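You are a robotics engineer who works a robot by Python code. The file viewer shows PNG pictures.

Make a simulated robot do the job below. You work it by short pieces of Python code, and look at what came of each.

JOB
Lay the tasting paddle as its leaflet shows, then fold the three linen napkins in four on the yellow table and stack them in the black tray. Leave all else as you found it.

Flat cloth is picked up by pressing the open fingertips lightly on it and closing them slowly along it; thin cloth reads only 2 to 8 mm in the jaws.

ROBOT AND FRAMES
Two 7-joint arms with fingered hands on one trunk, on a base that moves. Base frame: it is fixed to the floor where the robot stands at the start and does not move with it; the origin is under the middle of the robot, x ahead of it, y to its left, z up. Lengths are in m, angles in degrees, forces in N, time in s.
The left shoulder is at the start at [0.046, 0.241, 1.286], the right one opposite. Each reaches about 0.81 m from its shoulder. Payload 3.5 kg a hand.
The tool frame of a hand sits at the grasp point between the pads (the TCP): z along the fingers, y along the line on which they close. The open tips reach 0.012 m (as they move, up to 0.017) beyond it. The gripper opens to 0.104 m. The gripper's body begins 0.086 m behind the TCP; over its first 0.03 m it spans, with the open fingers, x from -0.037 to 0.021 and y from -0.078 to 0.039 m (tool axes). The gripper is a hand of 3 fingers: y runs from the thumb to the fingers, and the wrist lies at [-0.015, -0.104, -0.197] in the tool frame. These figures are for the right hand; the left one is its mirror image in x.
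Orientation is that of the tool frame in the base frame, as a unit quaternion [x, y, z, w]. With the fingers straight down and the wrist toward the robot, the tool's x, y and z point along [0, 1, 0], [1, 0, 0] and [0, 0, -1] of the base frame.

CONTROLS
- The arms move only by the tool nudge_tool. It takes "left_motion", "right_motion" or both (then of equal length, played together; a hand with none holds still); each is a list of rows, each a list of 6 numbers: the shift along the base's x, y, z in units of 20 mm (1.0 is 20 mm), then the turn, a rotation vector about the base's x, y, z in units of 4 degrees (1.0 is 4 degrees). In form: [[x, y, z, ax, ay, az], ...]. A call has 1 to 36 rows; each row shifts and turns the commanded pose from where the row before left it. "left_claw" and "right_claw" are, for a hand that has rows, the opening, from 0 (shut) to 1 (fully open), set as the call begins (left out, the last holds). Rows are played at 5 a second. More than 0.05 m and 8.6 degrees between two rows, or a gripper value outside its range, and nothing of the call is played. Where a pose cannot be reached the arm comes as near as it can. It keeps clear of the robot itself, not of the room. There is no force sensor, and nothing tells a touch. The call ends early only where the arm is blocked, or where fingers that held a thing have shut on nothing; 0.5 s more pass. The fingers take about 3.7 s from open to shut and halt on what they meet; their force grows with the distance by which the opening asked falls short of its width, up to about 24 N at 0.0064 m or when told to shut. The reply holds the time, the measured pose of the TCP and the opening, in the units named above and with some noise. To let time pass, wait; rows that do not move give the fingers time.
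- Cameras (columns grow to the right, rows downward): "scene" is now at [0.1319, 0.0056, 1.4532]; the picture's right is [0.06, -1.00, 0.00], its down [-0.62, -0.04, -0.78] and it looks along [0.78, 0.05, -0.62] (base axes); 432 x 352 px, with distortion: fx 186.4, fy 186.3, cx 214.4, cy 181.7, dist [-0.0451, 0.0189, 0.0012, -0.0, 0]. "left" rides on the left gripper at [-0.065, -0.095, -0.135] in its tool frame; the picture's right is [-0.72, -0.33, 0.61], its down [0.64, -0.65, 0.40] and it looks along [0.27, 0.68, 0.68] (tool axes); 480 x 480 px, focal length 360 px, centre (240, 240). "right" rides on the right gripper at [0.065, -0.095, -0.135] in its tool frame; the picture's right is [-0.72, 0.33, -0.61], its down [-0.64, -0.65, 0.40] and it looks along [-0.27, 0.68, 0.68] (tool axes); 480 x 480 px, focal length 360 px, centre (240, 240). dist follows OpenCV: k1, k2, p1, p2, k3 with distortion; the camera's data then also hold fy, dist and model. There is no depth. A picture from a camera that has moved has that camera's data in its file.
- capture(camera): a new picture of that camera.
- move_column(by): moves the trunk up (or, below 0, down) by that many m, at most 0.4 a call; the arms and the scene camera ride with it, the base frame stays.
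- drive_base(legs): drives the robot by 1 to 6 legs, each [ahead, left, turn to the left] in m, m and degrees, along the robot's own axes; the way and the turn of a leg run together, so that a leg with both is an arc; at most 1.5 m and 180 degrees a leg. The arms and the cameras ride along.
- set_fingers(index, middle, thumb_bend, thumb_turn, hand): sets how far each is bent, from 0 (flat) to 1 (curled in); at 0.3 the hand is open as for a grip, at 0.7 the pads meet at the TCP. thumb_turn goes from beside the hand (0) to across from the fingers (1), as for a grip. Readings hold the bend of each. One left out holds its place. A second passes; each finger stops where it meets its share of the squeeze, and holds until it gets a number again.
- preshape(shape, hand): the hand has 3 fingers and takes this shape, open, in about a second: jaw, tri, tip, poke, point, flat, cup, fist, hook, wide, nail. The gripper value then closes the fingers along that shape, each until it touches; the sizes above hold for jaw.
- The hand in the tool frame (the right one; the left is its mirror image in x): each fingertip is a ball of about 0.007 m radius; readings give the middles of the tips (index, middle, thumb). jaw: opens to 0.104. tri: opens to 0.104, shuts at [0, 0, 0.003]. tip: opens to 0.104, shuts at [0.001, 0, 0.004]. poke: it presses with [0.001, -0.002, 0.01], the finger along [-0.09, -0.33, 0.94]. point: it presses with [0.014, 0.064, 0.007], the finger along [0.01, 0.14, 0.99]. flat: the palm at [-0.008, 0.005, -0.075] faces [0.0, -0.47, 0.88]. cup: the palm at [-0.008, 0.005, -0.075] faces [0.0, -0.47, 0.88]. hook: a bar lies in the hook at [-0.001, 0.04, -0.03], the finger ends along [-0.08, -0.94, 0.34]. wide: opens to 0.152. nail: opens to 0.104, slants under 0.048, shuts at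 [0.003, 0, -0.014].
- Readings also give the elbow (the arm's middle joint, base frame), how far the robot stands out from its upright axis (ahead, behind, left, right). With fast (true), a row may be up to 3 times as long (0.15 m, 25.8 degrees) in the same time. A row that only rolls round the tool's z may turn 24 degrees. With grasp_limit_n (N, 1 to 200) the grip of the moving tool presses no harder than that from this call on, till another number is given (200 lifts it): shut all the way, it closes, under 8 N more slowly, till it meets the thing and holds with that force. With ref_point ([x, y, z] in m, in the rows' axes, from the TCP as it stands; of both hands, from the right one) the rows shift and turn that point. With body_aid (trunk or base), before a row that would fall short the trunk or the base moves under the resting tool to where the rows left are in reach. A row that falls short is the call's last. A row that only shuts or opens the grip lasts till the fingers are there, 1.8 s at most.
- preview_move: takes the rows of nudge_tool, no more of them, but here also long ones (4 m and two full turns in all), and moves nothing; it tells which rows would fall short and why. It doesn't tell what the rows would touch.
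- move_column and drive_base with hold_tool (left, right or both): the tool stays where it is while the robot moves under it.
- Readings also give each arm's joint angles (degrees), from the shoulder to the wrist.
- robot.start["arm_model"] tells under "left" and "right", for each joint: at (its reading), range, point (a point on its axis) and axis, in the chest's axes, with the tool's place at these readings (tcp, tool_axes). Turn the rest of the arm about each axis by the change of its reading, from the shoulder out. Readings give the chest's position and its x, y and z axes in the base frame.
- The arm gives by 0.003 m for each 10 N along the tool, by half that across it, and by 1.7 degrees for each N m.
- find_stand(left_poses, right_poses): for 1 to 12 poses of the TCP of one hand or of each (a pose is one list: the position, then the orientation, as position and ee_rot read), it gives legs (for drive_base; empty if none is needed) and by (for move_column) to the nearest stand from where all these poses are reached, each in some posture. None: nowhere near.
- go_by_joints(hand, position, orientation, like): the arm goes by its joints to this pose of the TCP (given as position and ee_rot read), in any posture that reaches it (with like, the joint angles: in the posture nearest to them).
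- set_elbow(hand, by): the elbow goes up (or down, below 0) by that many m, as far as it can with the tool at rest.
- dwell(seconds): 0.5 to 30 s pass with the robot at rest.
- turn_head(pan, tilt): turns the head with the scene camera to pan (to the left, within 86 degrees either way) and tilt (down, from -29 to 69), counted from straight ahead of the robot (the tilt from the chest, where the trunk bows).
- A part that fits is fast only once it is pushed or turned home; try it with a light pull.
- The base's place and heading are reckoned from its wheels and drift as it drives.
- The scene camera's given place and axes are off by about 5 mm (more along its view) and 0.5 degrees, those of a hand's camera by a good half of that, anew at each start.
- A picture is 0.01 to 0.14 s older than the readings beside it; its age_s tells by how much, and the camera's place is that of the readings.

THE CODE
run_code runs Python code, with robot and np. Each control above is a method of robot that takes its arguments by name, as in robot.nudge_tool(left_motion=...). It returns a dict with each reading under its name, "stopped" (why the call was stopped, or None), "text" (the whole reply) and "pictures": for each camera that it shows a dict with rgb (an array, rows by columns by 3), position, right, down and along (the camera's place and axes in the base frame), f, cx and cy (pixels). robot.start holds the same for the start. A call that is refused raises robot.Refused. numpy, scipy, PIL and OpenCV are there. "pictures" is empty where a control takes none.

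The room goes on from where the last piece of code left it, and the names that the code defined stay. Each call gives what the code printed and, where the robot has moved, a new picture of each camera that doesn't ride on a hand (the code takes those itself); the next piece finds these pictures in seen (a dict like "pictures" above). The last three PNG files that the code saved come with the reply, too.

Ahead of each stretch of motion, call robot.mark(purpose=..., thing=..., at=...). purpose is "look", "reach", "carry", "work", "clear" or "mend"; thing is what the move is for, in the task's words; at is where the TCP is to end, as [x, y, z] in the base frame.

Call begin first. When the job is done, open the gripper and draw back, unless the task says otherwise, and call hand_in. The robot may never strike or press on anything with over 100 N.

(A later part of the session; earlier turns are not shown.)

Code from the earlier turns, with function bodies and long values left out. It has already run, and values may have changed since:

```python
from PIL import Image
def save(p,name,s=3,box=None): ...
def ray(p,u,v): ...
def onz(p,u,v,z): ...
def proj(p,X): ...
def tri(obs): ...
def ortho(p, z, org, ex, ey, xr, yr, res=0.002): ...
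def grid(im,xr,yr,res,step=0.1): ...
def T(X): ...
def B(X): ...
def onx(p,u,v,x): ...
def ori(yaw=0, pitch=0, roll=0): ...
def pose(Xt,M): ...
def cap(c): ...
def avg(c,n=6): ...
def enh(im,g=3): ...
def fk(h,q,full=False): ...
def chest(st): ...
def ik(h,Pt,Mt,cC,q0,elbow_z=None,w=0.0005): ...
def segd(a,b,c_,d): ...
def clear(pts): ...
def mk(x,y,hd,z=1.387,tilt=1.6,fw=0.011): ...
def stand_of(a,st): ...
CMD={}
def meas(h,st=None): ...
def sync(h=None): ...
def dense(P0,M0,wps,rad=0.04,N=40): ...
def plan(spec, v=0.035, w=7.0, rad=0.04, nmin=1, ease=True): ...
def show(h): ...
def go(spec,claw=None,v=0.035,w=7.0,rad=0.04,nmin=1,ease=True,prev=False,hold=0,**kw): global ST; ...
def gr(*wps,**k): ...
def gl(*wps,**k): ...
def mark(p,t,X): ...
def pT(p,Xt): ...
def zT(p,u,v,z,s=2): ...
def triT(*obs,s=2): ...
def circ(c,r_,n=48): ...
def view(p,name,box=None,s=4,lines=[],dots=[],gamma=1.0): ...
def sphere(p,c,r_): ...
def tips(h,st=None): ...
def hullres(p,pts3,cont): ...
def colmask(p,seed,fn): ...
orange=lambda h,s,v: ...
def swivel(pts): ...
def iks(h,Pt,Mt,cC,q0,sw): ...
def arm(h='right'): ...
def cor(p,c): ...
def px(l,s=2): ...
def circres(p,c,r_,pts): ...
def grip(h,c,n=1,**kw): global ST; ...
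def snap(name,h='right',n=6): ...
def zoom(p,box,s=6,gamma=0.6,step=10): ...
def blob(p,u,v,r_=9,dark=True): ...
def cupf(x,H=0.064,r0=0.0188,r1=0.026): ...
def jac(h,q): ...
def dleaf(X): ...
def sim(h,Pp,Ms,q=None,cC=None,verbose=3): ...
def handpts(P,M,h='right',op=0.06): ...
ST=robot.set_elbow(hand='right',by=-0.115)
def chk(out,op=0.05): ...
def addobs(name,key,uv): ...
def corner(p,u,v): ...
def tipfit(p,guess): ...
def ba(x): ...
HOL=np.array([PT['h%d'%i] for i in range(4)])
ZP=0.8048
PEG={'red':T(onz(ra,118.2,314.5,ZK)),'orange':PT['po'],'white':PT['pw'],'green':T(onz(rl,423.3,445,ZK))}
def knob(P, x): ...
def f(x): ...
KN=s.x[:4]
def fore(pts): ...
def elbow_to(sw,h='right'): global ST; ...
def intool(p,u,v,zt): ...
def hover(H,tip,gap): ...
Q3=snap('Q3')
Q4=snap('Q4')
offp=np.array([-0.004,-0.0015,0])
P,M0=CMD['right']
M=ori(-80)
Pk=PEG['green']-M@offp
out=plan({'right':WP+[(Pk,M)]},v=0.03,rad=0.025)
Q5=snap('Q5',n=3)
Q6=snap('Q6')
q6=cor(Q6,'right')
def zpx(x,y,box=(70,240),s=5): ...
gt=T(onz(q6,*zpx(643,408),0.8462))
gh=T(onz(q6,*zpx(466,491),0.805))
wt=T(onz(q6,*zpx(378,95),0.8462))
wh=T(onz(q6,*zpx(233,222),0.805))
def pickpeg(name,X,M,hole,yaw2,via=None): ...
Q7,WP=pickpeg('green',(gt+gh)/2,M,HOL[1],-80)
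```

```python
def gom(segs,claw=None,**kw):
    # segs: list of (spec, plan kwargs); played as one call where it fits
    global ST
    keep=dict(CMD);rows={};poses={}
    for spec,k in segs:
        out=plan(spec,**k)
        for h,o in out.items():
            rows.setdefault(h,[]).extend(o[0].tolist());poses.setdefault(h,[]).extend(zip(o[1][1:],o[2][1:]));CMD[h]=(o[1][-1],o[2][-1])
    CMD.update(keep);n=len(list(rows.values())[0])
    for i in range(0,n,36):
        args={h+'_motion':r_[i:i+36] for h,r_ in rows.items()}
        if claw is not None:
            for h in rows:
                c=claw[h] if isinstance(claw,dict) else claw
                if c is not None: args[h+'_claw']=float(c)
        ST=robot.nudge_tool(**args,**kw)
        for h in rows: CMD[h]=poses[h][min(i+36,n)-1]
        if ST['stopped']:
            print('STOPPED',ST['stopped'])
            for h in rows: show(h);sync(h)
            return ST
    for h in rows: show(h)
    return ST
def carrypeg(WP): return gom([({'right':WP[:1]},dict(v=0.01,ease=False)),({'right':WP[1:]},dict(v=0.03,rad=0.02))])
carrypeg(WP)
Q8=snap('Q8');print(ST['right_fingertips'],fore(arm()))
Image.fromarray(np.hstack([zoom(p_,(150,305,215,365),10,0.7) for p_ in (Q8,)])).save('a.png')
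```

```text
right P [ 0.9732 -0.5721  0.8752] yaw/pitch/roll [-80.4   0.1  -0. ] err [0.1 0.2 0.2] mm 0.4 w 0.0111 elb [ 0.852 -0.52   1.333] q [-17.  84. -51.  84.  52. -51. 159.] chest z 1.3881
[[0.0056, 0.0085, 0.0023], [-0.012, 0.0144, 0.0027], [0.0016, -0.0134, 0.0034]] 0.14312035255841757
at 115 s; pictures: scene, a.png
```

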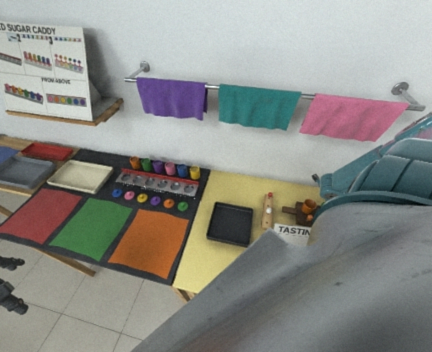

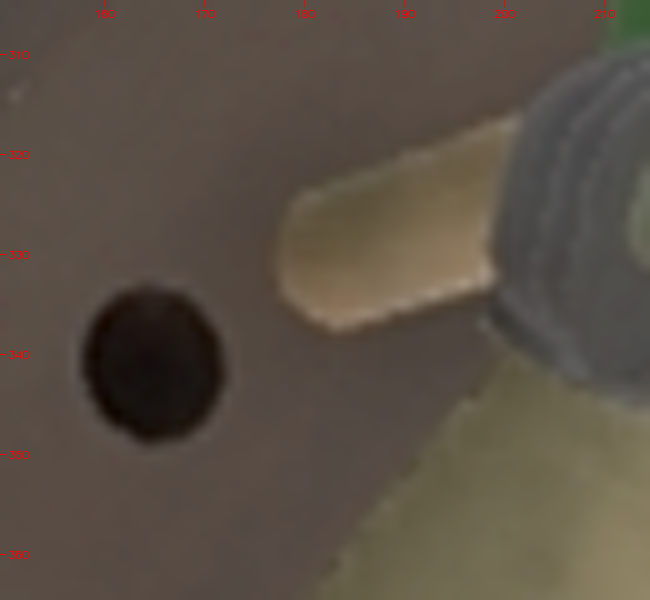

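```python
def startpeg(p,tipuv,i,zt=0.0495):
    pc=cor(p,'right');u,v=pT(pc,HOL[i]);c_,ax=blob(p,u,v,11);hq=T(onz(pc,*c_,ZP));tip=intool(p,*tipuv,zt);print('hole',hq,HOL[i],ax,'tip',tip)
    P_,M_=meas('right',p['st']);Pc,M=CMD['right'];Pn=hq+[0,0,0.002]-M_@tip+(Pc-P_)*[0.5,0.5,0]
    gr((Pn+[0,0,0.008],M),(Pn,M),v=0.008,rad=0.004)
    p2=snap('hv%d'%i);q2=cor(p2,'right');P_,M_=meas('right')
    Image.fromarray(np.hstack([view(q2,None,(155,303,215,363),10,L_,gamma=0.6) for L_ in ([],[circ(P_+M_@tip,0.004),circ(hq,0.005)])])).save('a.png');print(P_+M_@tip-hq)
    return p2
Q9=startpeg(Q8,(182.8,330.8),1)
```

```text
hole [ 0.9682 -0.5712  0.8048] [ 0.9681 -0.5711  0.8048] (14.328601837158203, 15.843294143676758) tip [-0.0045 -0.0002  0.0495]
right P [ 0.9727 -0.5706  0.8562] yaw/pitch/roll [-80.4   0.1  -0. ] err [ 0.   0.  -0.1] mm 0.4 w 0.0111 elb [ 0.845 -0.521  1.311] q [-16.  80. -50.  80.  50. -52. 157.] chest z 1.3881
[-0.0001 -0.0001  0.0019]
at 116 s; pictures: scene, a.png
```

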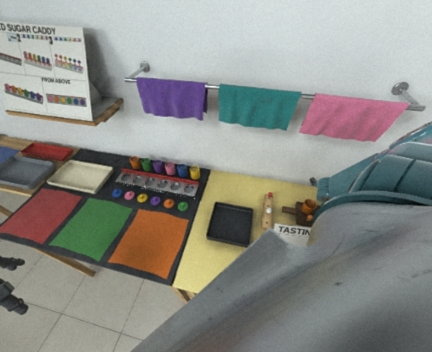

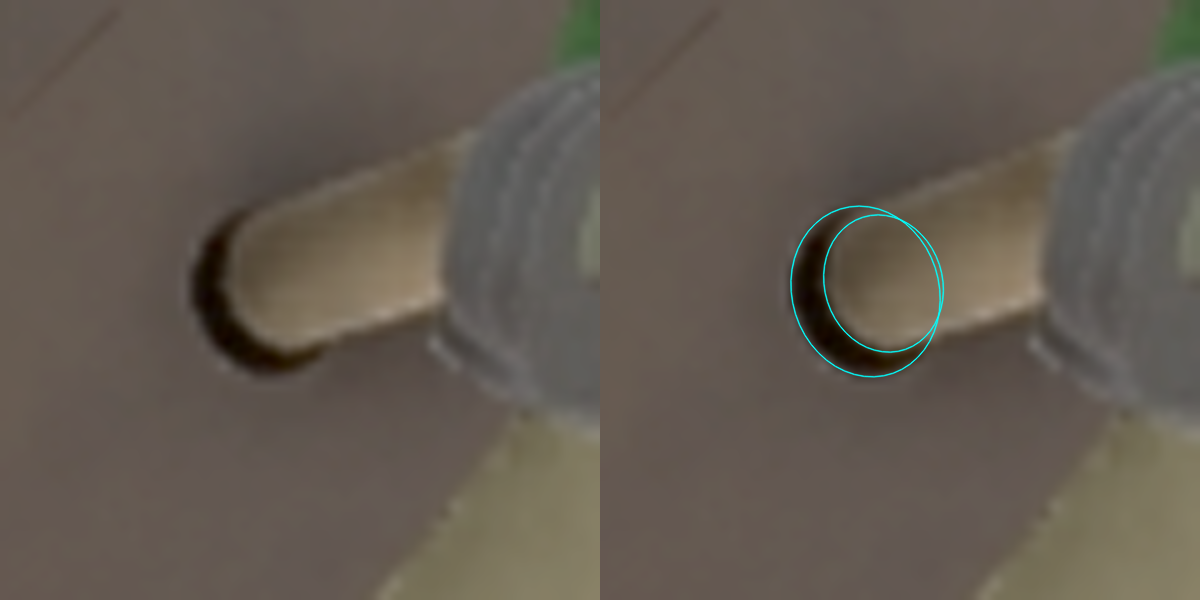

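```python
def presspeg(p0,z=0.8375,d=(0,0)):
    P,M=CMD['right'];P=P+[d[0],d[1],0];P[2]=z
    gr((P,M),v=0.004,ease=False)
    p=snap('pr');print(ST['right_fingertips'])
    Image.fromarray(np.hstack([view(cor(p_,'right'),None,(150,270,270,370),5,gamma=0.6) for p_ in (p0,p)])).save('a.png');return p
Qa=presspeg(Q9)
```

```text
right P [ 0.9729 -0.5705  0.8388] yaw/pitch/roll [-80.4   0.3   0. ] err [0.2 0.1 1.3] mm 0.4 w 0.0111 elb [ 0.838 -0.52   1.291] q [-14.  76. -50.  76.  49. -53. 155.] chest z 1.3881
[[0.0075, 0.009, 0.0024], [-0.012, 0.0144, 0.0027], [0.0016, -0.0134, 0.0034]]
at 118 s; pictures: scene, a.png
```

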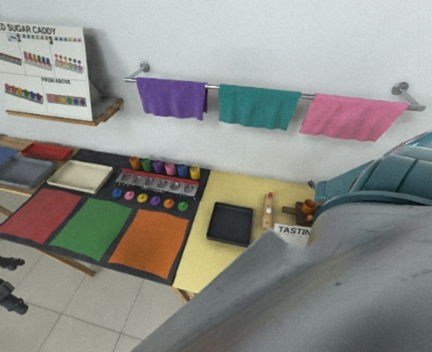

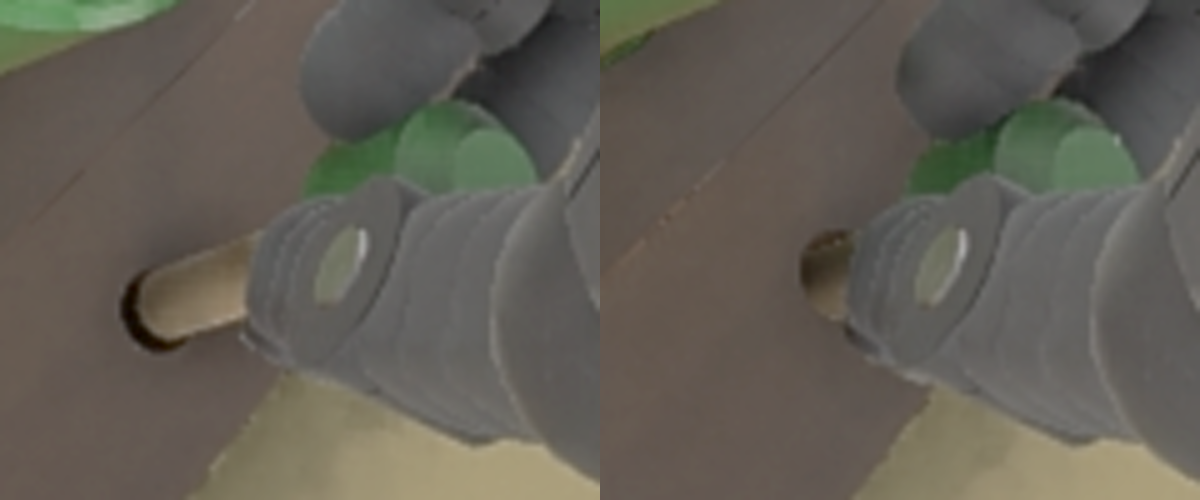

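```python
offp=np.array([-0.0045,-0.001,0])
def topeg(name,X,prevname,yaw=-80):
    P,M0=CMD['right'];M=ori(yaw);Pk=np.array(X)-M@offp;Pk[2]=0.8405
    WP=[(P+[0,0,0.06],M0),(Pk+[0,-0.012,0.06],M),(Pk+[0,0,0.035],M)]
    out=plan({'right':WP+[(Pk,M)]},v=0.033,rad=0.025);sim('right',*out['right'][1:],verbose=4)
    mark('clear',prevname+' peg',P+[0,0,0.06])
    grip('right',0.40)
    p0=snap('rel',n=3);save(p0,'b.png',2)
    mark('reach',name+' peg',Pk)
    gr(*WP,v=0.033,rad=0.025);print(fore(arm()),swivel(arm()))
    p=snap('ab'+name);view(cor(p,'right'),'a.png',(70,240,290,460),5,[circ(X,0.0059)]);return p,M
Qb,M=topeg('red',PEG['red']-[0,0,0.0008],'green')
```

```text
0 [ 0.973 -0.571  0.838] [-14.  76. -50.  75.  49. -52. 155.] err 0.000 sw 146 elb [ 0.84 -0.52  1.29] leaf: fore 0.127 hand 0.137 cam 0.226
4 [ 0.998 -0.51   0.898] [-11.  84. -44.  88.  53. -64. 155.] err 0.000 sw 136 elb [ 0.86 -0.51  1.33] leaf: fore 0.172 hand 0.170 cam 0.242
8 [ 1.049 -0.388  0.9  ] [ 12.  65. -40.  77.  43. -87. 142.] err 0.000 sw 97 elb [ 0.86 -0.46  1.25] leaf: fore 0.191 hand 0.218 cam 0.291
12 [ 1.067 -0.333  0.84 ] [ 26.  47. -45.  51.  34. -83. 135.] err 0.000 sw 82 elb [ 0.85 -0.38  1.19] leaf: fore 0.152 hand 0.238 cam 0.323
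None t 119.0 [[0.0057, 0.0282, 0.0041], [-0.0112, 0.0275, 0.0046], [0.0002, -0.0288, 0.0028]] [0.54, 0.54, 0.55, 1.0]
right P [ 0.9724 -0.5701  0.8372] yaw/pitch/roll [-80.4   0.1  -0. ] err [-0.3  0.5 -0.3] mm 0.4 w 0.041 elb [ 0.838 -0.52   1.29 ] q [-14.  76. -50.  75.  49. -53. 155.] chest z 1.3881
right P [ 1.0668 -0.332   0.8754] yaw/pitch/roll [-80.4   0.1  -0. ] err [-0.1  0.5 -0.1] mm 0.4 w 0.0416 elb [ 0.861 -0.399  1.213] q [ 26.  53. -45.  62.  37. -89. 138.] chest z 1.3881
0.17418311587087573 84.8344907311346
at 122 s; pictures: scene, b.png, a.png
```

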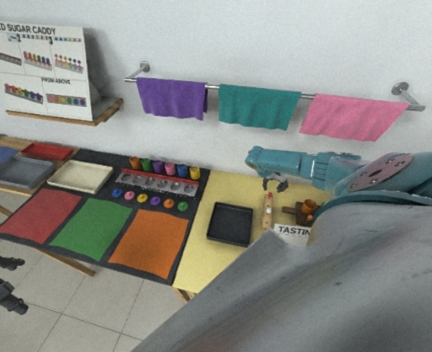

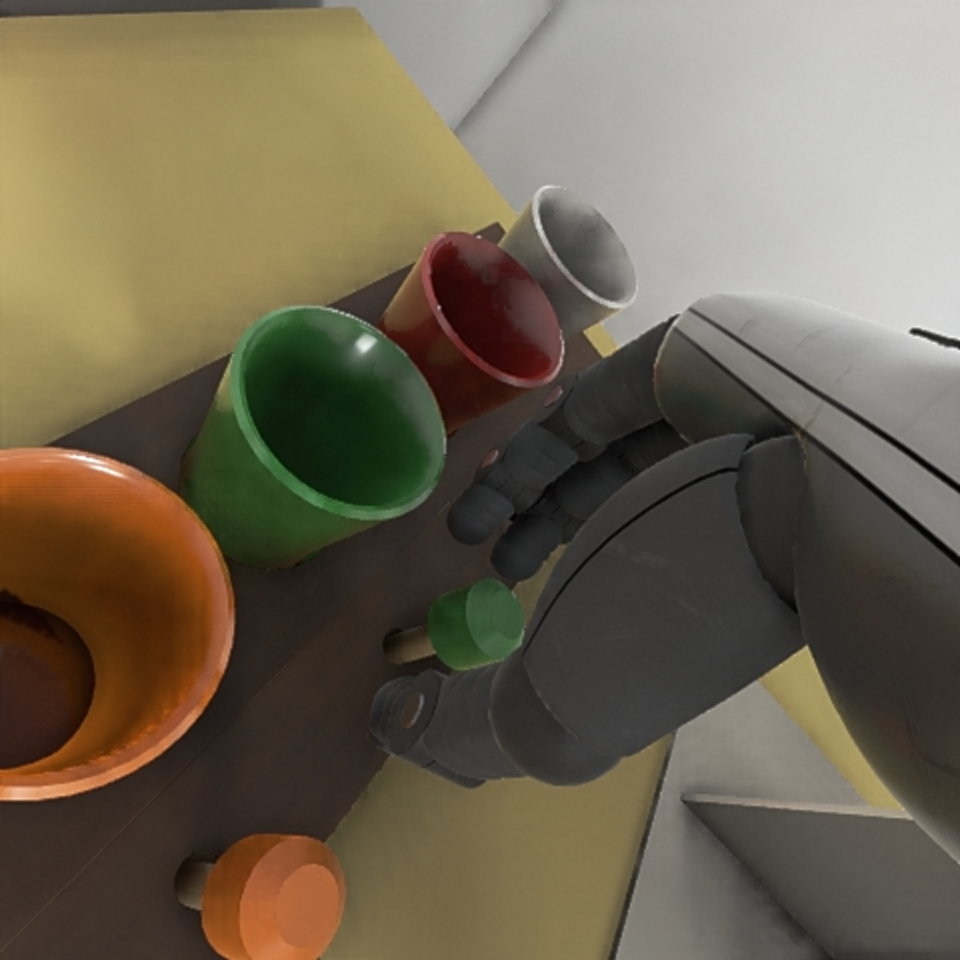

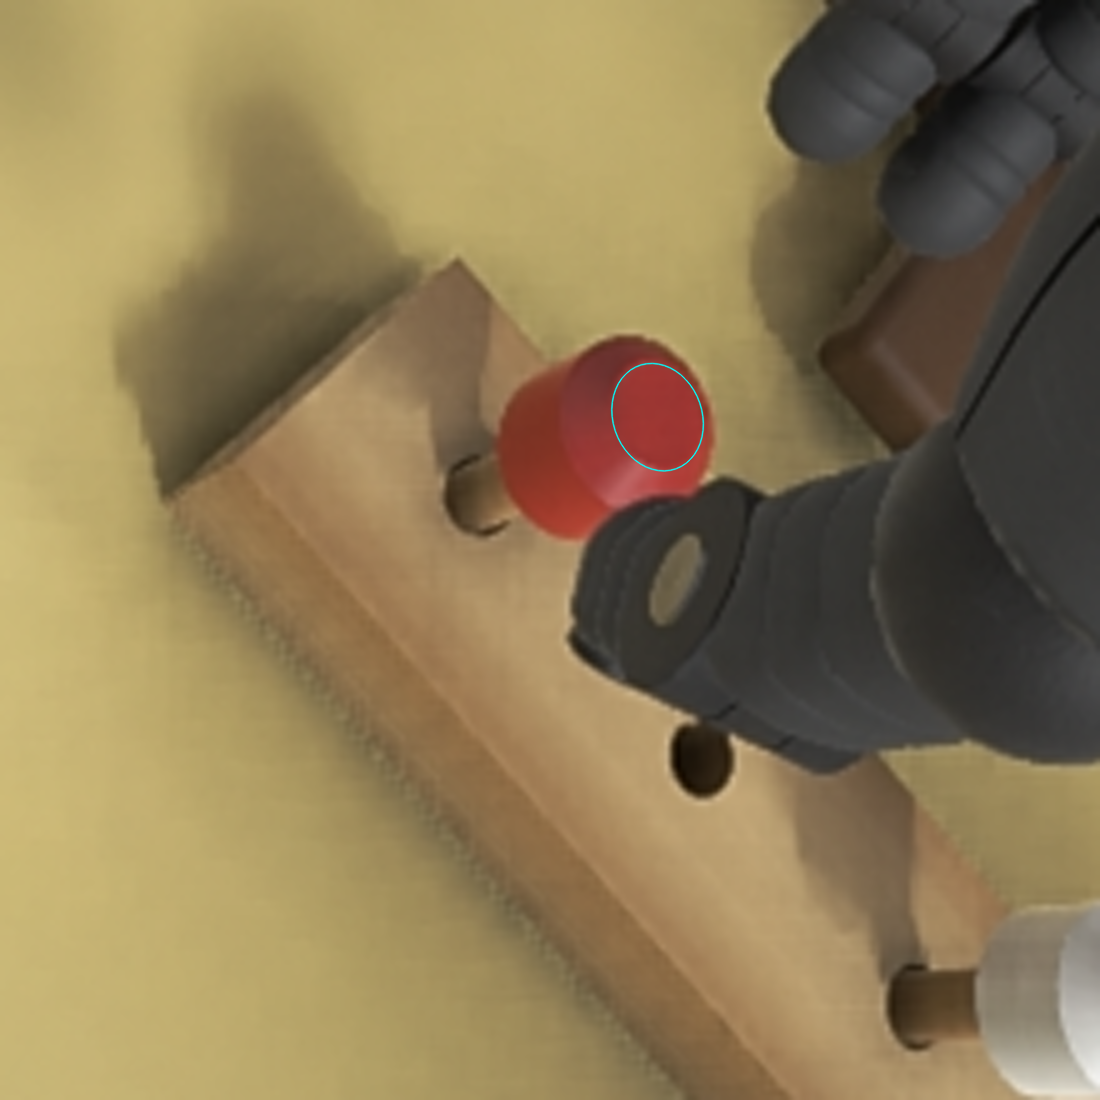

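```python
Qc,WP=pickpeg('red',PEG['red'],M,HOL[2],-80)
if isinstance(WP,list):
    carrypeg(WP)
    Qd=snap('Qd');print(ST['right_fingertips'],fore(arm()))
    Image.fromarray(np.hstack([zoom(p_,(150,305,215,365),10,0.7) for p_ in (Qd,)])).save('a.png')
save(np.hstack([Qc['rgb'],Qd['rgb']]),'b.png',1.5)
```

```text
right P [ 1.0665 -0.3324  0.8404] yaw/pitch/roll [-80.4   0.1  -0. ] err [-0.3  0.2 -0.1] mm 0.4 w 0.0416 elb [ 0.853 -0.375  1.196] q [ 27.  47. -46.  51.  35. -83. 136.] chest z 1.3881
None t 125.0 [[0.0059, 0.012, 0.0044], [-0.011, 0.014, 0.0047], [0.0, -0.0159, 0.0025]] [0.66, 0.65, 0.64, 1.0]
right P [ 1.0662 -0.3323  0.8404] yaw/pitch/roll [-80.4   0.1  -0. ] err [-0.6  0.3 -0.1] mm 0.4 w 0.0146 elb [ 0.853 -0.375  1.196] q [ 27.  47. -46.  51.  35. -83. 136.] chest z 1.3881
0 [ 1.067 -0.333  0.84 ] [ 27.  47. -46.  51.  35. -82. 136.] err 0.000 sw 83 elb [ 0.85 -0.38  1.2 ] leaf: fore 0.153 hand 0.238 cam 0.323
4 [ 1.056 -0.368  0.913] [ 17.  64. -41.  77.  43. -91. 141.] err 0.000 sw 93 elb [ 0.86 -0.45  1.25] leaf: fore 0.200 hand 0.227 cam 0.300
8 [ 1.021 -0.477  0.914] [ -5.  81. -41.  87.  53. -72. 150.] err 0.000 sw 124 elb [ 0.86 -0.51  1.32] leaf: fore 0.197 hand 0.194 cam 0.265
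12 [ 0.987 -0.586  0.915] [-21.  93. -51.  88.  58. -46. 158.] err 0.000 sw 160 elb [ 0.86 -0.51  1.38] leaf: fore 0.170 hand 0.162 cam 0.232
16 [ 0.969 -0.644  0.875] [-24.  85. -55.  76.  55. -37. 157.] err 0.000 sw 167 elb [ 0.85 -0.53  1.34] leaf: fore 0.139 hand 0.138 cam 0.216
right P [ 0.968  -0.6429  0.874 ] yaw/pitch/roll [-80.4   0.1  -0. ] err [-0.7  1.  -1. ] mm 0.4 w 0.0132 elb [ 0.85  -0.525  1.337] q [-21.  86. -58.  76.  55. -37. 157.] chest z 1.3873
[[0.0053, 0.011, 0.0035], [-0.0105, 0.0128, 0.0032], [0.0, -0.0159, 0.0025]] 0.1389222753585312
at 129 s; pictures: scene, a.png, b.png
```

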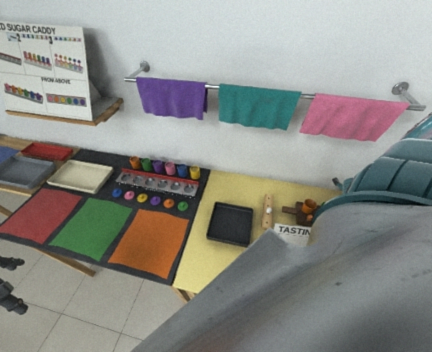

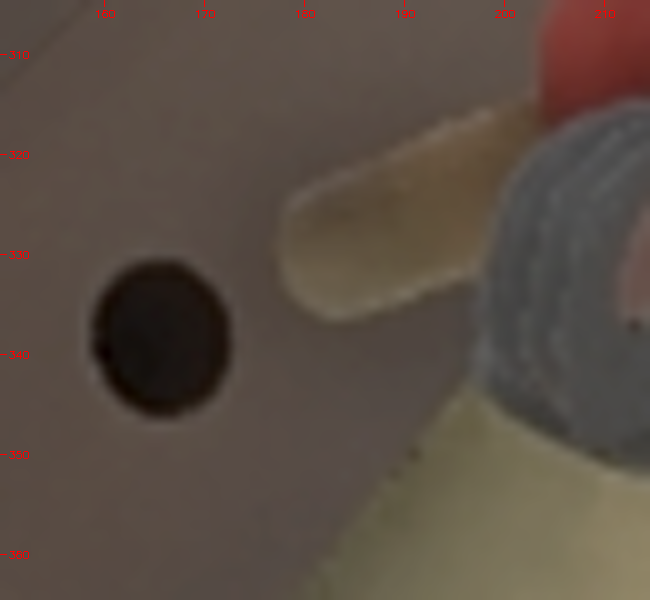

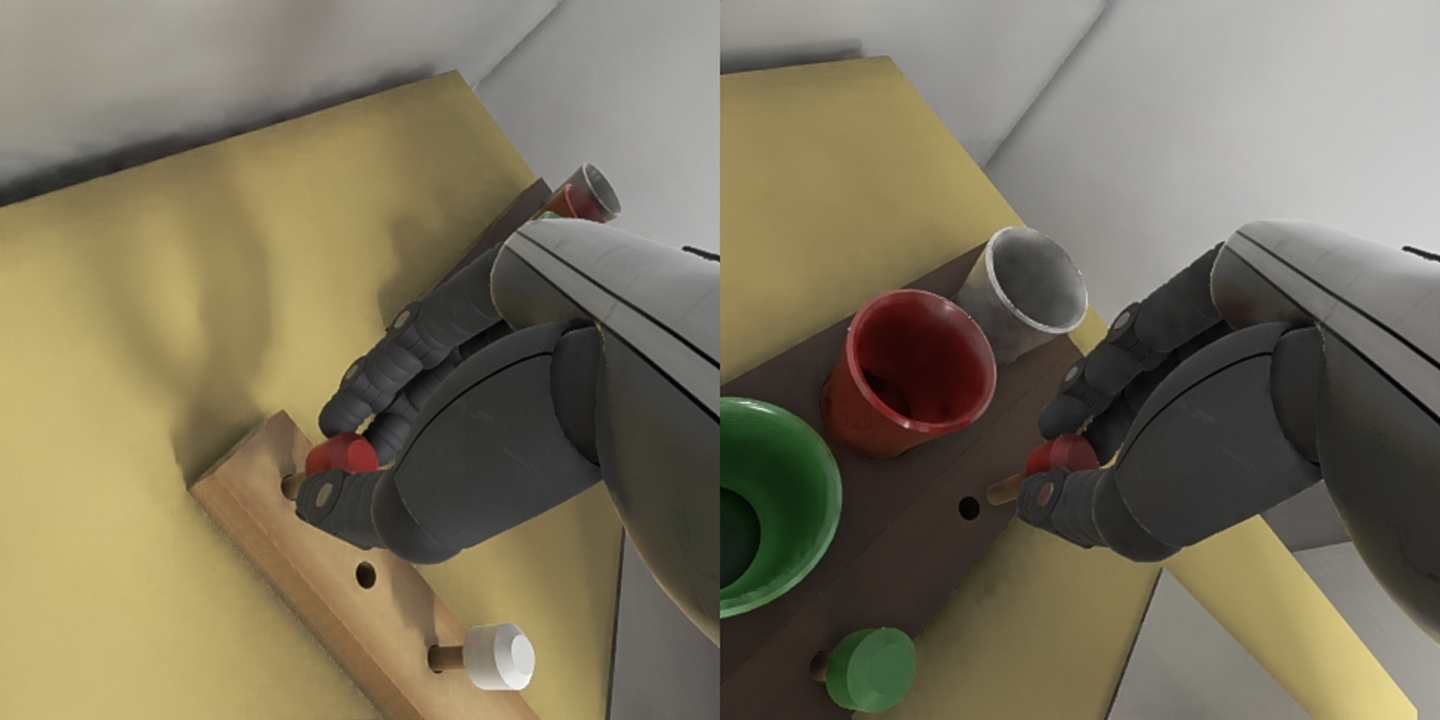

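```python
Qe=startpeg(Qd,(183.1,330.0),2,0.0498)
```

```text
hole [ 0.9638 -0.6429  0.8048] [ 0.9637 -0.6428  0.8049] (14.163106918334961, 15.972479820251465) tip [-0.0046  0.0003  0.0498]
right P [ 0.9683 -0.6412  0.8561] yaw/pitch/roll [-80.4   0.1  -0. ] err [-0.4  1.  -0.5] mm 0.4 w 0.0135 elb [ 0.842 -0.527  1.317] q [-19.  81. -57.  72.  55. -39. 155.] chest z 1.3872
[-0.      0.0005  0.0015]
at 130 s; pictures: scene, a.png
```

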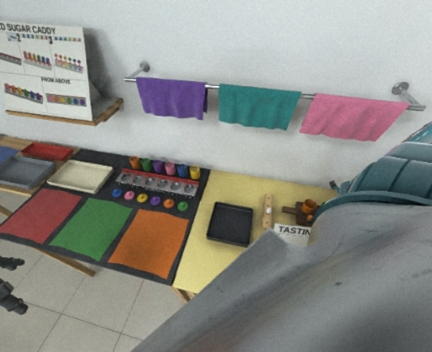

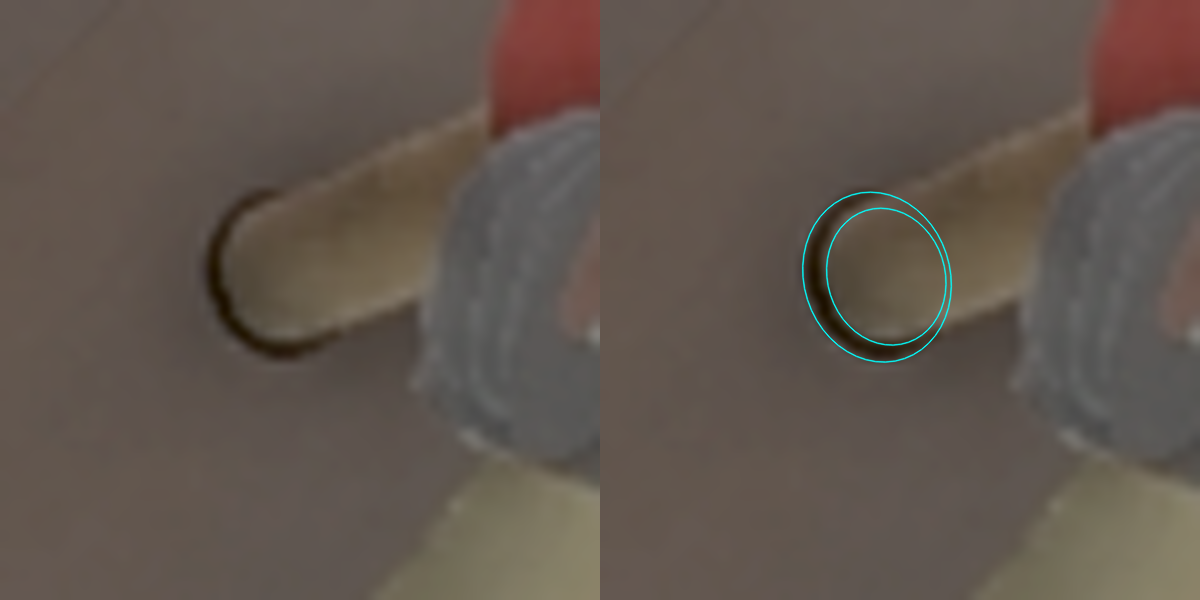

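```python
Qf=presspeg(Qe,0.838,(0,-0.0006))
```

```text
right P [ 0.9695 -0.6427  0.8394] yaw/pitch/roll [-80.4   0.3   0. ] err [0.8 0.1 1.4] mm 0.4 w 0.0138 elb [ 0.835 -0.526  1.296] q [-18.  77. -56.  67.  54. -39. 152.] chest z 1.3873
[[0.0053, 0.011, 0.0035], [-0.0105, 0.0128, 0.0032], [0.0002, -0.0152, 0.0029]]
at 132 s; pictures: scene, a.png
```

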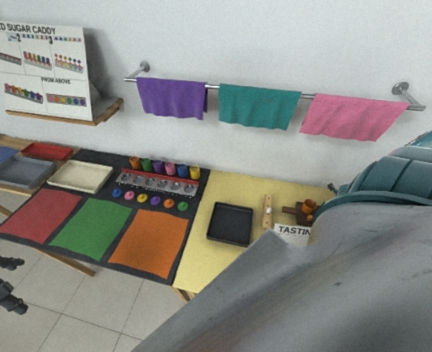

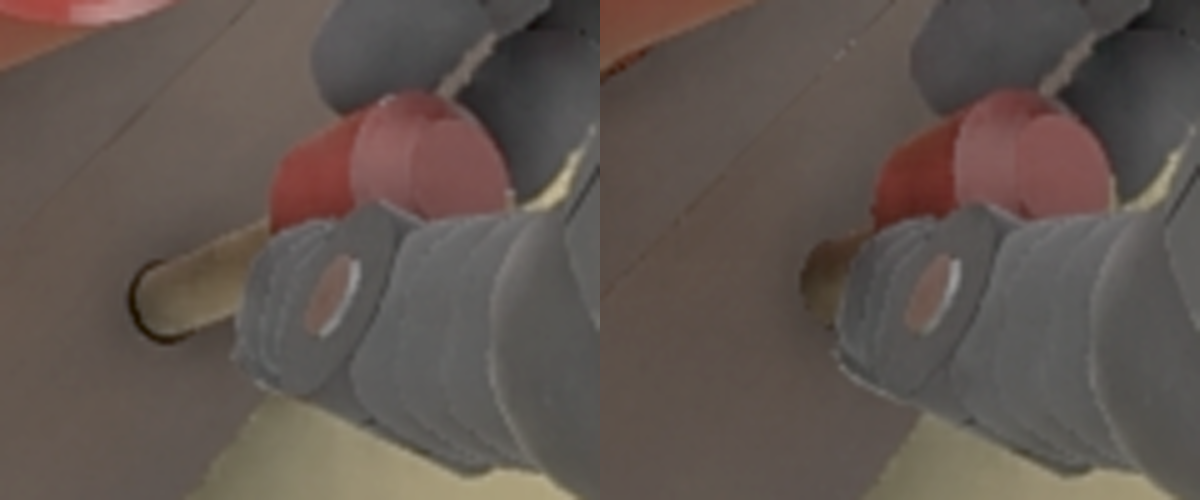

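```python
offp=np.array([-0.004,-0.001,0])
Xw=(wt+wh)/2;Xw[2]=0.8462
Qg,M=topeg('white',Xw,'red')
```

```text
0 [ 0.969 -0.643  0.838] [-18.  77. -56.  67.  54. -39. 152.] err 0.000 sw 161 elb [ 0.83 -0.53  1.3 ] leaf: fore 0.125 hand 0.134 cam 0.223
4 [ 0.971 -0.578  0.899] [-19.  91. -53.  89.  54. -48. 162.] err 0.000 sw 158 elb [ 0.86 -0.52  1.36] leaf: fore 0.148 hand 0.144 cam 0.216
8 [ 0.975 -0.449  0.9  ] [ -6.  79. -43.  96.  49. -76. 159.] err 0.000 sw 123 elb [ 0.85 -0.51  1.31] leaf: fore 0.151 hand 0.146 cam 0.218
12 [ 0.979 -0.329  0.881] [ 12.  59. -44.  88.  40. -96. 155.] err 0.000 sw 89 elb [ 0.85 -0.45  1.22] leaf: fore 0.140 hand 0.155 cam 0.234
14 [ 0.979 -0.326  0.84 ] [ 14.  53. -46.  78.  36. -91. 153.] err 0.000 sw 87 elb [ 0.84 -0.43  1.2 ] leaf: fore 0.118 hand 0.157 cam 0.241
None t 133.0 [[0.0059, 0.0269, 0.0038], [-0.0115, 0.0285, 0.0041], [0.0, -0.0277, 0.0029]] [0.55, 0.54, 0.55, 1.0]
right P [ 0.9686 -0.6424  0.8376] yaw/pitch/roll [-80.4   0.1  -0. ] err [-0.1  0.4 -0.4] mm 0.4 w 0.0413 elb [ 0.835 -0.526  1.295] q [-18.  77. -56.  67.  54. -39. 152.] chest z 1.3872
right P [ 0.9783 -0.3249  0.8755] yaw/pitch/roll [-80.4   0.3   0. ] err [-0.6  1.3 -0. ] mm 0.4 w 0.0413 elb [ 0.849 -0.441  1.219] q [ 14.  58. -46.  86.  40. -95. 155.] chest z 1.3891
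0.13869154909099798 89.31988513461752
at 136 s; pictures: scene, b.png, a.png
```

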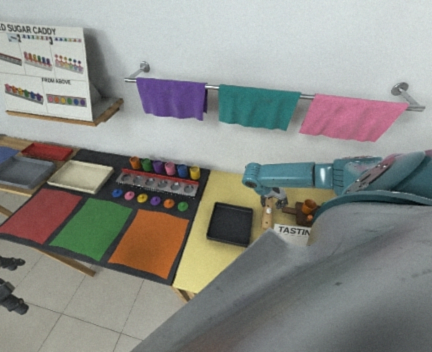

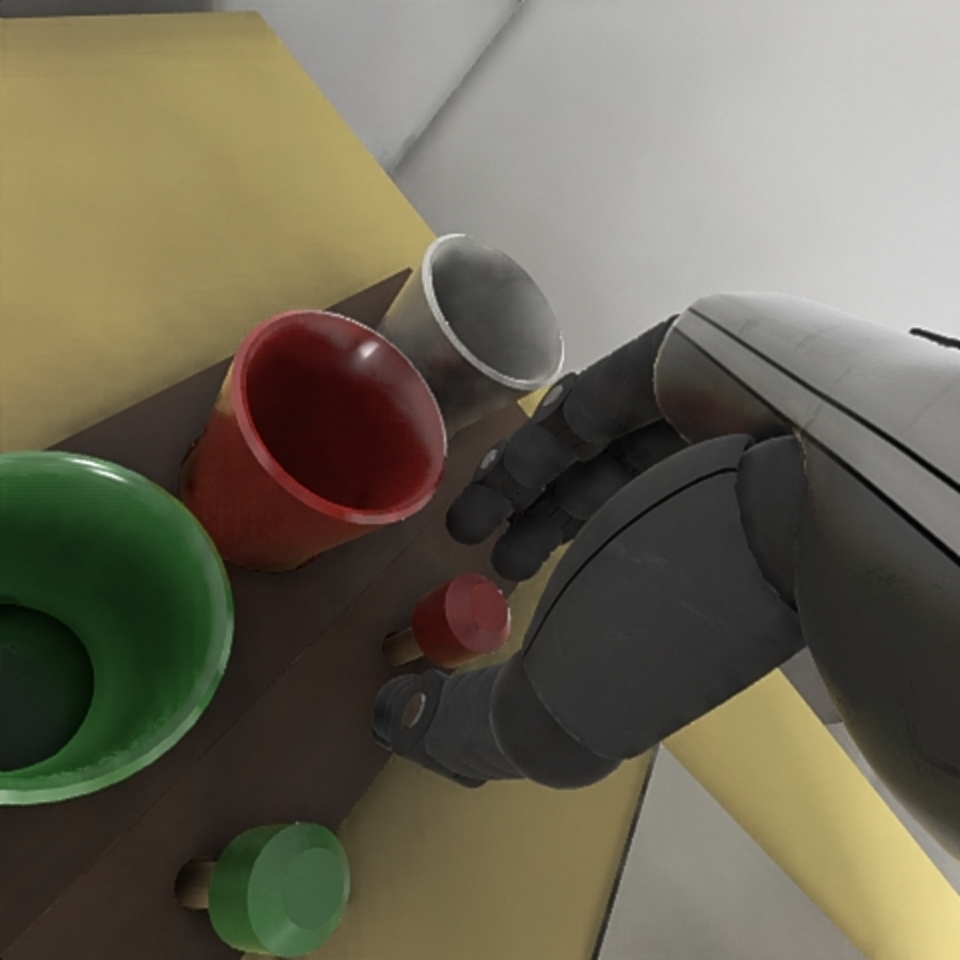

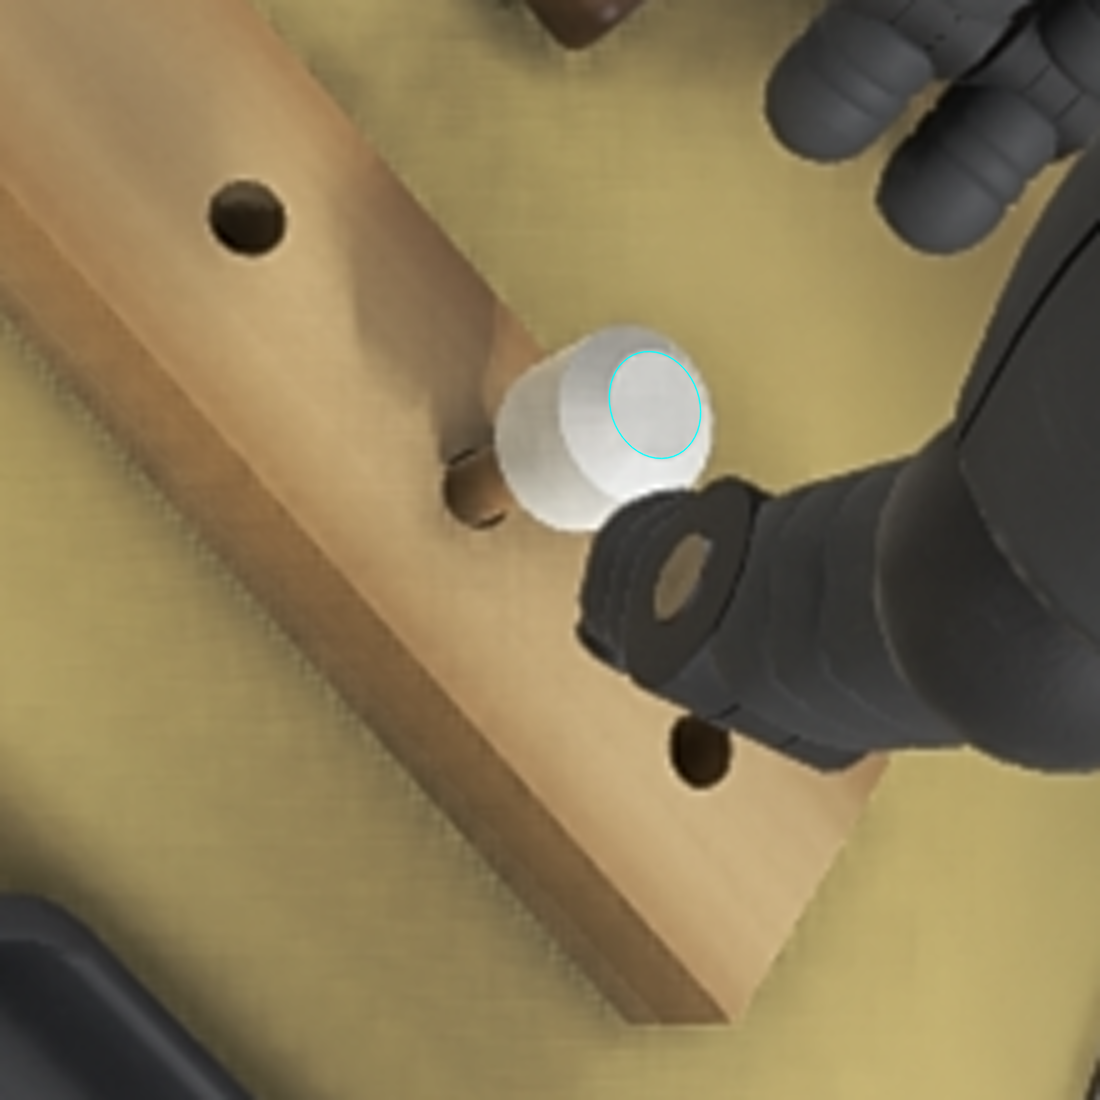

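```python
Qh,WP=pickpeg('white',Xw+[0.0003,-0.001,0],M,HOL[3],-82)
if isinstance(WP,list):
    out=gr(*WP,prev=True,v=0.03,rad=0.02)
    carrypeg(WP)
    Qi=snap('Qi');print(ST['right_fingertips'],fore(arm()))
    Image.fromarray(np.hstack([zoom(p_,(150,305,215,365),10,0.7) for p_ in (Qi,)])).save('a.png')
save(np.hstack([Qh['rgb'],Qi['rgb']]),'b.png',1.5)
```

```text
right P [ 0.9785 -0.3265  0.8404] yaw/pitch/roll [-80.4   0.1  -0. ] err [-0.7  0.7 -0.1] mm 0.4 w 0.0413 elb [ 0.839 -0.427  1.2  ] q [ 15.  53. -47.  78.  37. -90. 154.] chest z 1.389
None t 139.1 [[0.006, 0.0132, 0.0039], [-0.0108, 0.0136, 0.0035], [0.0, -0.0138, 0.0019]] [0.65, 0.64, 0.64, 1.0]
right P [ 0.9787 -0.3265  0.8408] yaw/pitch/roll [-80.4   0.1  -0. ] err [-0.5  0.7  0.3] mm 0.4 w 0.0159 elb [ 0.839 -0.427  1.2  ] q [ 15.  53. -47.  78.  37. -90. 154.] chest z 1.3891
0 [ 0.979 -0.327  0.84 ] [ 15.  53. -47.  78.  37. -90. 153.] err 0.000 sw 89 elb [ 0.84 -0.43  1.2 ] leaf: fore 0.120 hand 0.157 cam 0.241
4 [ 0.978 -0.365  0.913] [  7.  69. -42.  96.  46. -93. 158.] err 0.000 sw 100 elb [ 0.85 -0.48  1.26] leaf: fore 0.159 hand 0.151 cam 0.224
8 [ 0.973 -0.481  0.913] [-10.  86. -45.  98.  53. -69. 162.] err 0.000 sw 134 elb [ 0.86 -0.51  1.34] leaf: fore 0.157 hand 0.148 cam 0.219
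12 [ 0.969 -0.597  0.914] [-21.  94. -55.  90.  56. -44. 163.] err 0.000 sw 164 elb [ 0.86 -0.51  1.38] leaf: fore 0.156 hand 0.146 cam 0.217
16 [ 0.964 -0.711  0.91 ] [-28.  90. -64.  71.  66. -23. 153.] err 0.000 sw -176 elb [ 0.85 -0.52  1.36] leaf: fore 0.152 hand 0.143 cam 0.215
18 [ 0.964 -0.716  0.875] [-25.  82. -61.  62.  68. -25. 145.] err 0.000 sw 178 elb [ 0.84 -0.53  1.32] leaf: fore 0.138 hand 0.138 cam 0.216
18 every row is in reach
right fingertips at the last pose, as now bent (base frame): [[1.213, -0.017, 0.871], [1.202, -0.029, 0.871], [1.19, -0.002, 0.873]]
right P [ 0.964  -0.715   0.8758] yaw/pitch/roll [-82.3   0.1   0.1] err [-0.2  1.1  0.8] mm 0.4 w 0.0151 elb [ 0.84  -0.532  1.323] q [-23.  82. -64.  62.  68. -25. 146.] chest z 1.3886
[[0.0058, 0.0129, 0.0027], [-0.0108, 0.0136, 0.0035], [0.0001, -0.0154, 0.0027]] 0.1388320088604105
at 144 s; pictures: scene, a.png, b.png
```

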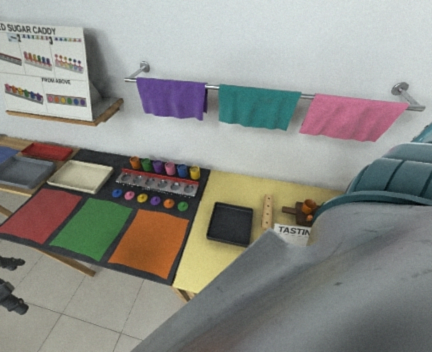

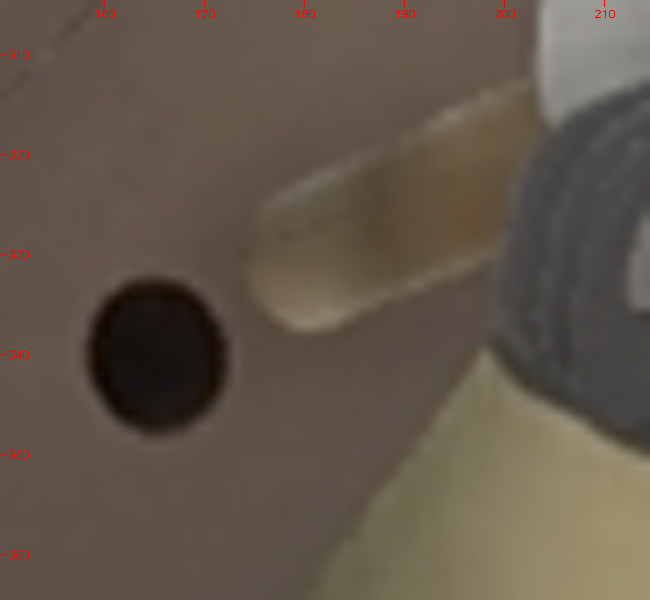

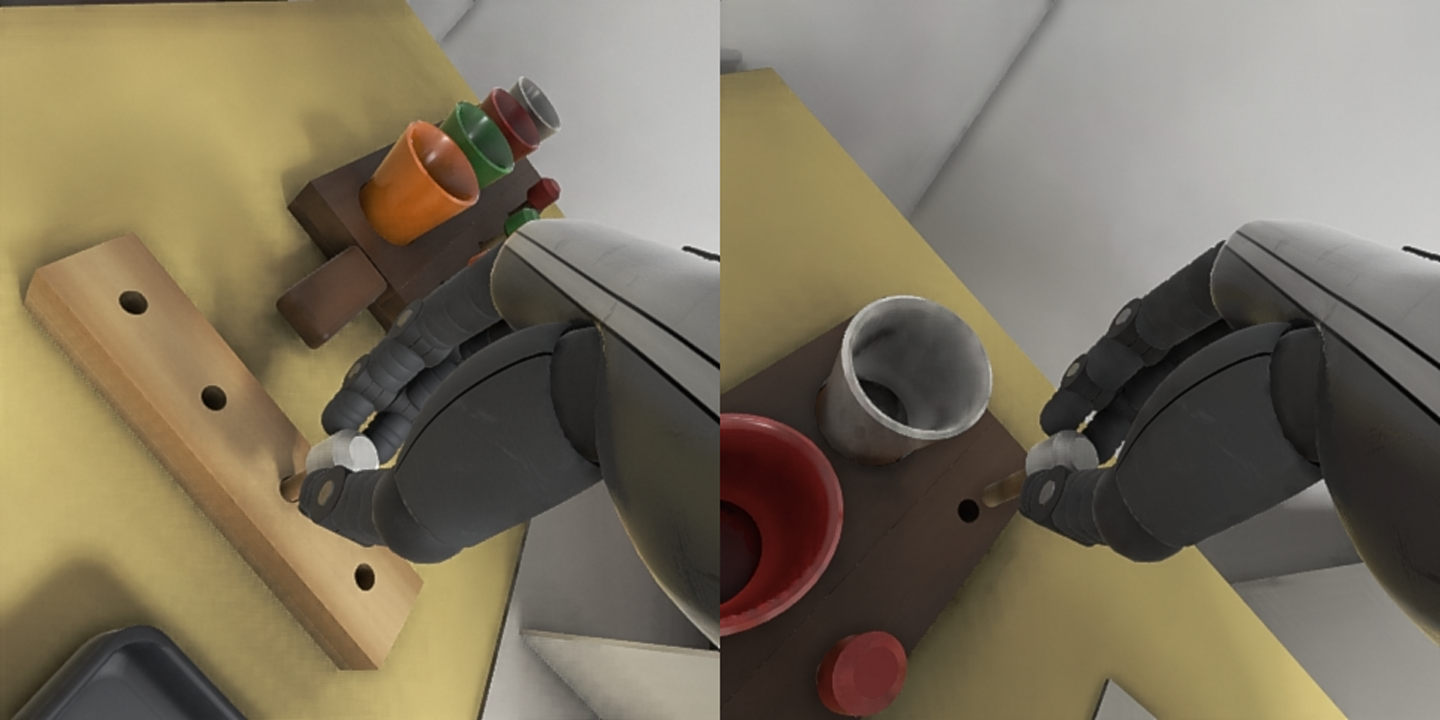

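```python
Qj=startpeg(Qi,(180.2,331.2),3,0.050)
```

```text
hole [ 0.9593 -0.7149  0.8048] [ 0.9593 -0.7147  0.8048] (14.329726219177246, 15.898233413696289) tip [-0.0033 -0.0011  0.05  ]
right P [ 0.9621 -0.7152  0.857 ] yaw/pitch/roll [-82.3   0.    0.1] err [-0.6  0.7  0.2] mm 0.3 w 0.014 elb [ 0.831 -0.533  1.302] q [-21.  78. -63.  57.  68. -26. 143.] chest z 1.3885
[-0.0005  0.0003  0.0022]
at 145 s; pictures: scene, a.png
```

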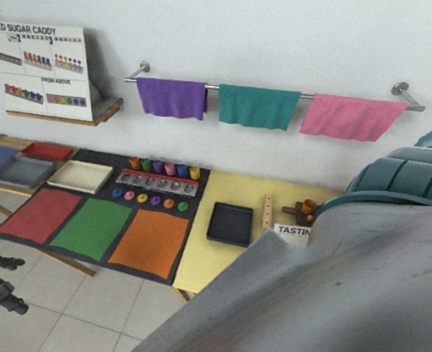

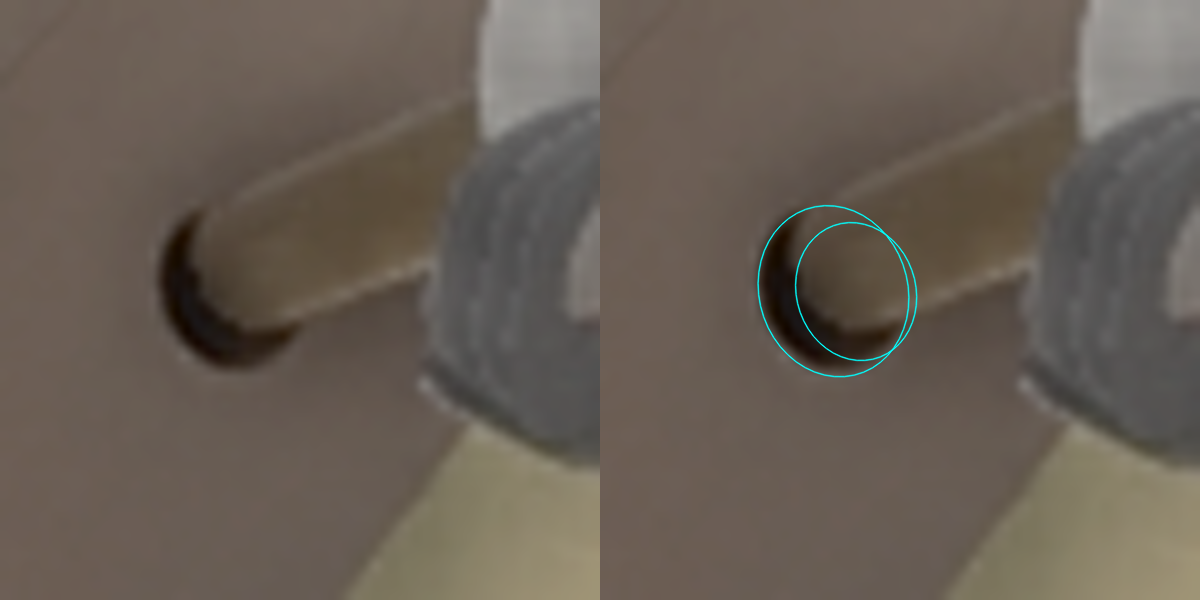

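```python
Qk=snap('Qk');qk=cor(Qk,'right')
Image.fromarray(np.hstack([zoom(p_,(155,305,215,355),10,0.6) for p_ in (Qj,Qk)])).save('b.png')
d=T(onz(qk,180.0-0.35,329.2+1.35,0.807))-T(onz(qk,180.0,329.2,0.807));print(d,np.abs(Qj['rgb'][315:345,170:200].astype(float)-Qk['rgb'][315:345,170:200]).mean())
P,M=CMD['right'];P=P+d
gr((P+[0,0,-0.001],M),(P+[0,0,-0.008],M),v=0.0025,ease=False,rad=0)
Ql=snap('Ql');print(ST['right_fingertips'])
Image.fromarray(np.hstack([view(cor(p_,'right'),None,(150,270,270,370),5,gamma=0.6) for p_ in (Qk,Ql)])).save('a.png')
```

```text
[-0.0003  0.0008  0.    ] 2.215925925925926
right P [ 0.9616 -0.7147  0.849 ] yaw/pitch/roll [-82.3   0.1   0.1] err [-0.8  0.4  0.2] mm 0.4 w 0.014 elb [ 0.827 -0.532  1.293] q [-20.  76. -63.  55.  68. -27. 142.] chest z 1.3886
[[0.0058, 0.0129, 0.0027], [-0.0108, 0.0136, 0.0035], [0.0001, -0.0154, 0.0027]]
at 146 s; pictures: scene, b.png, a.png
```

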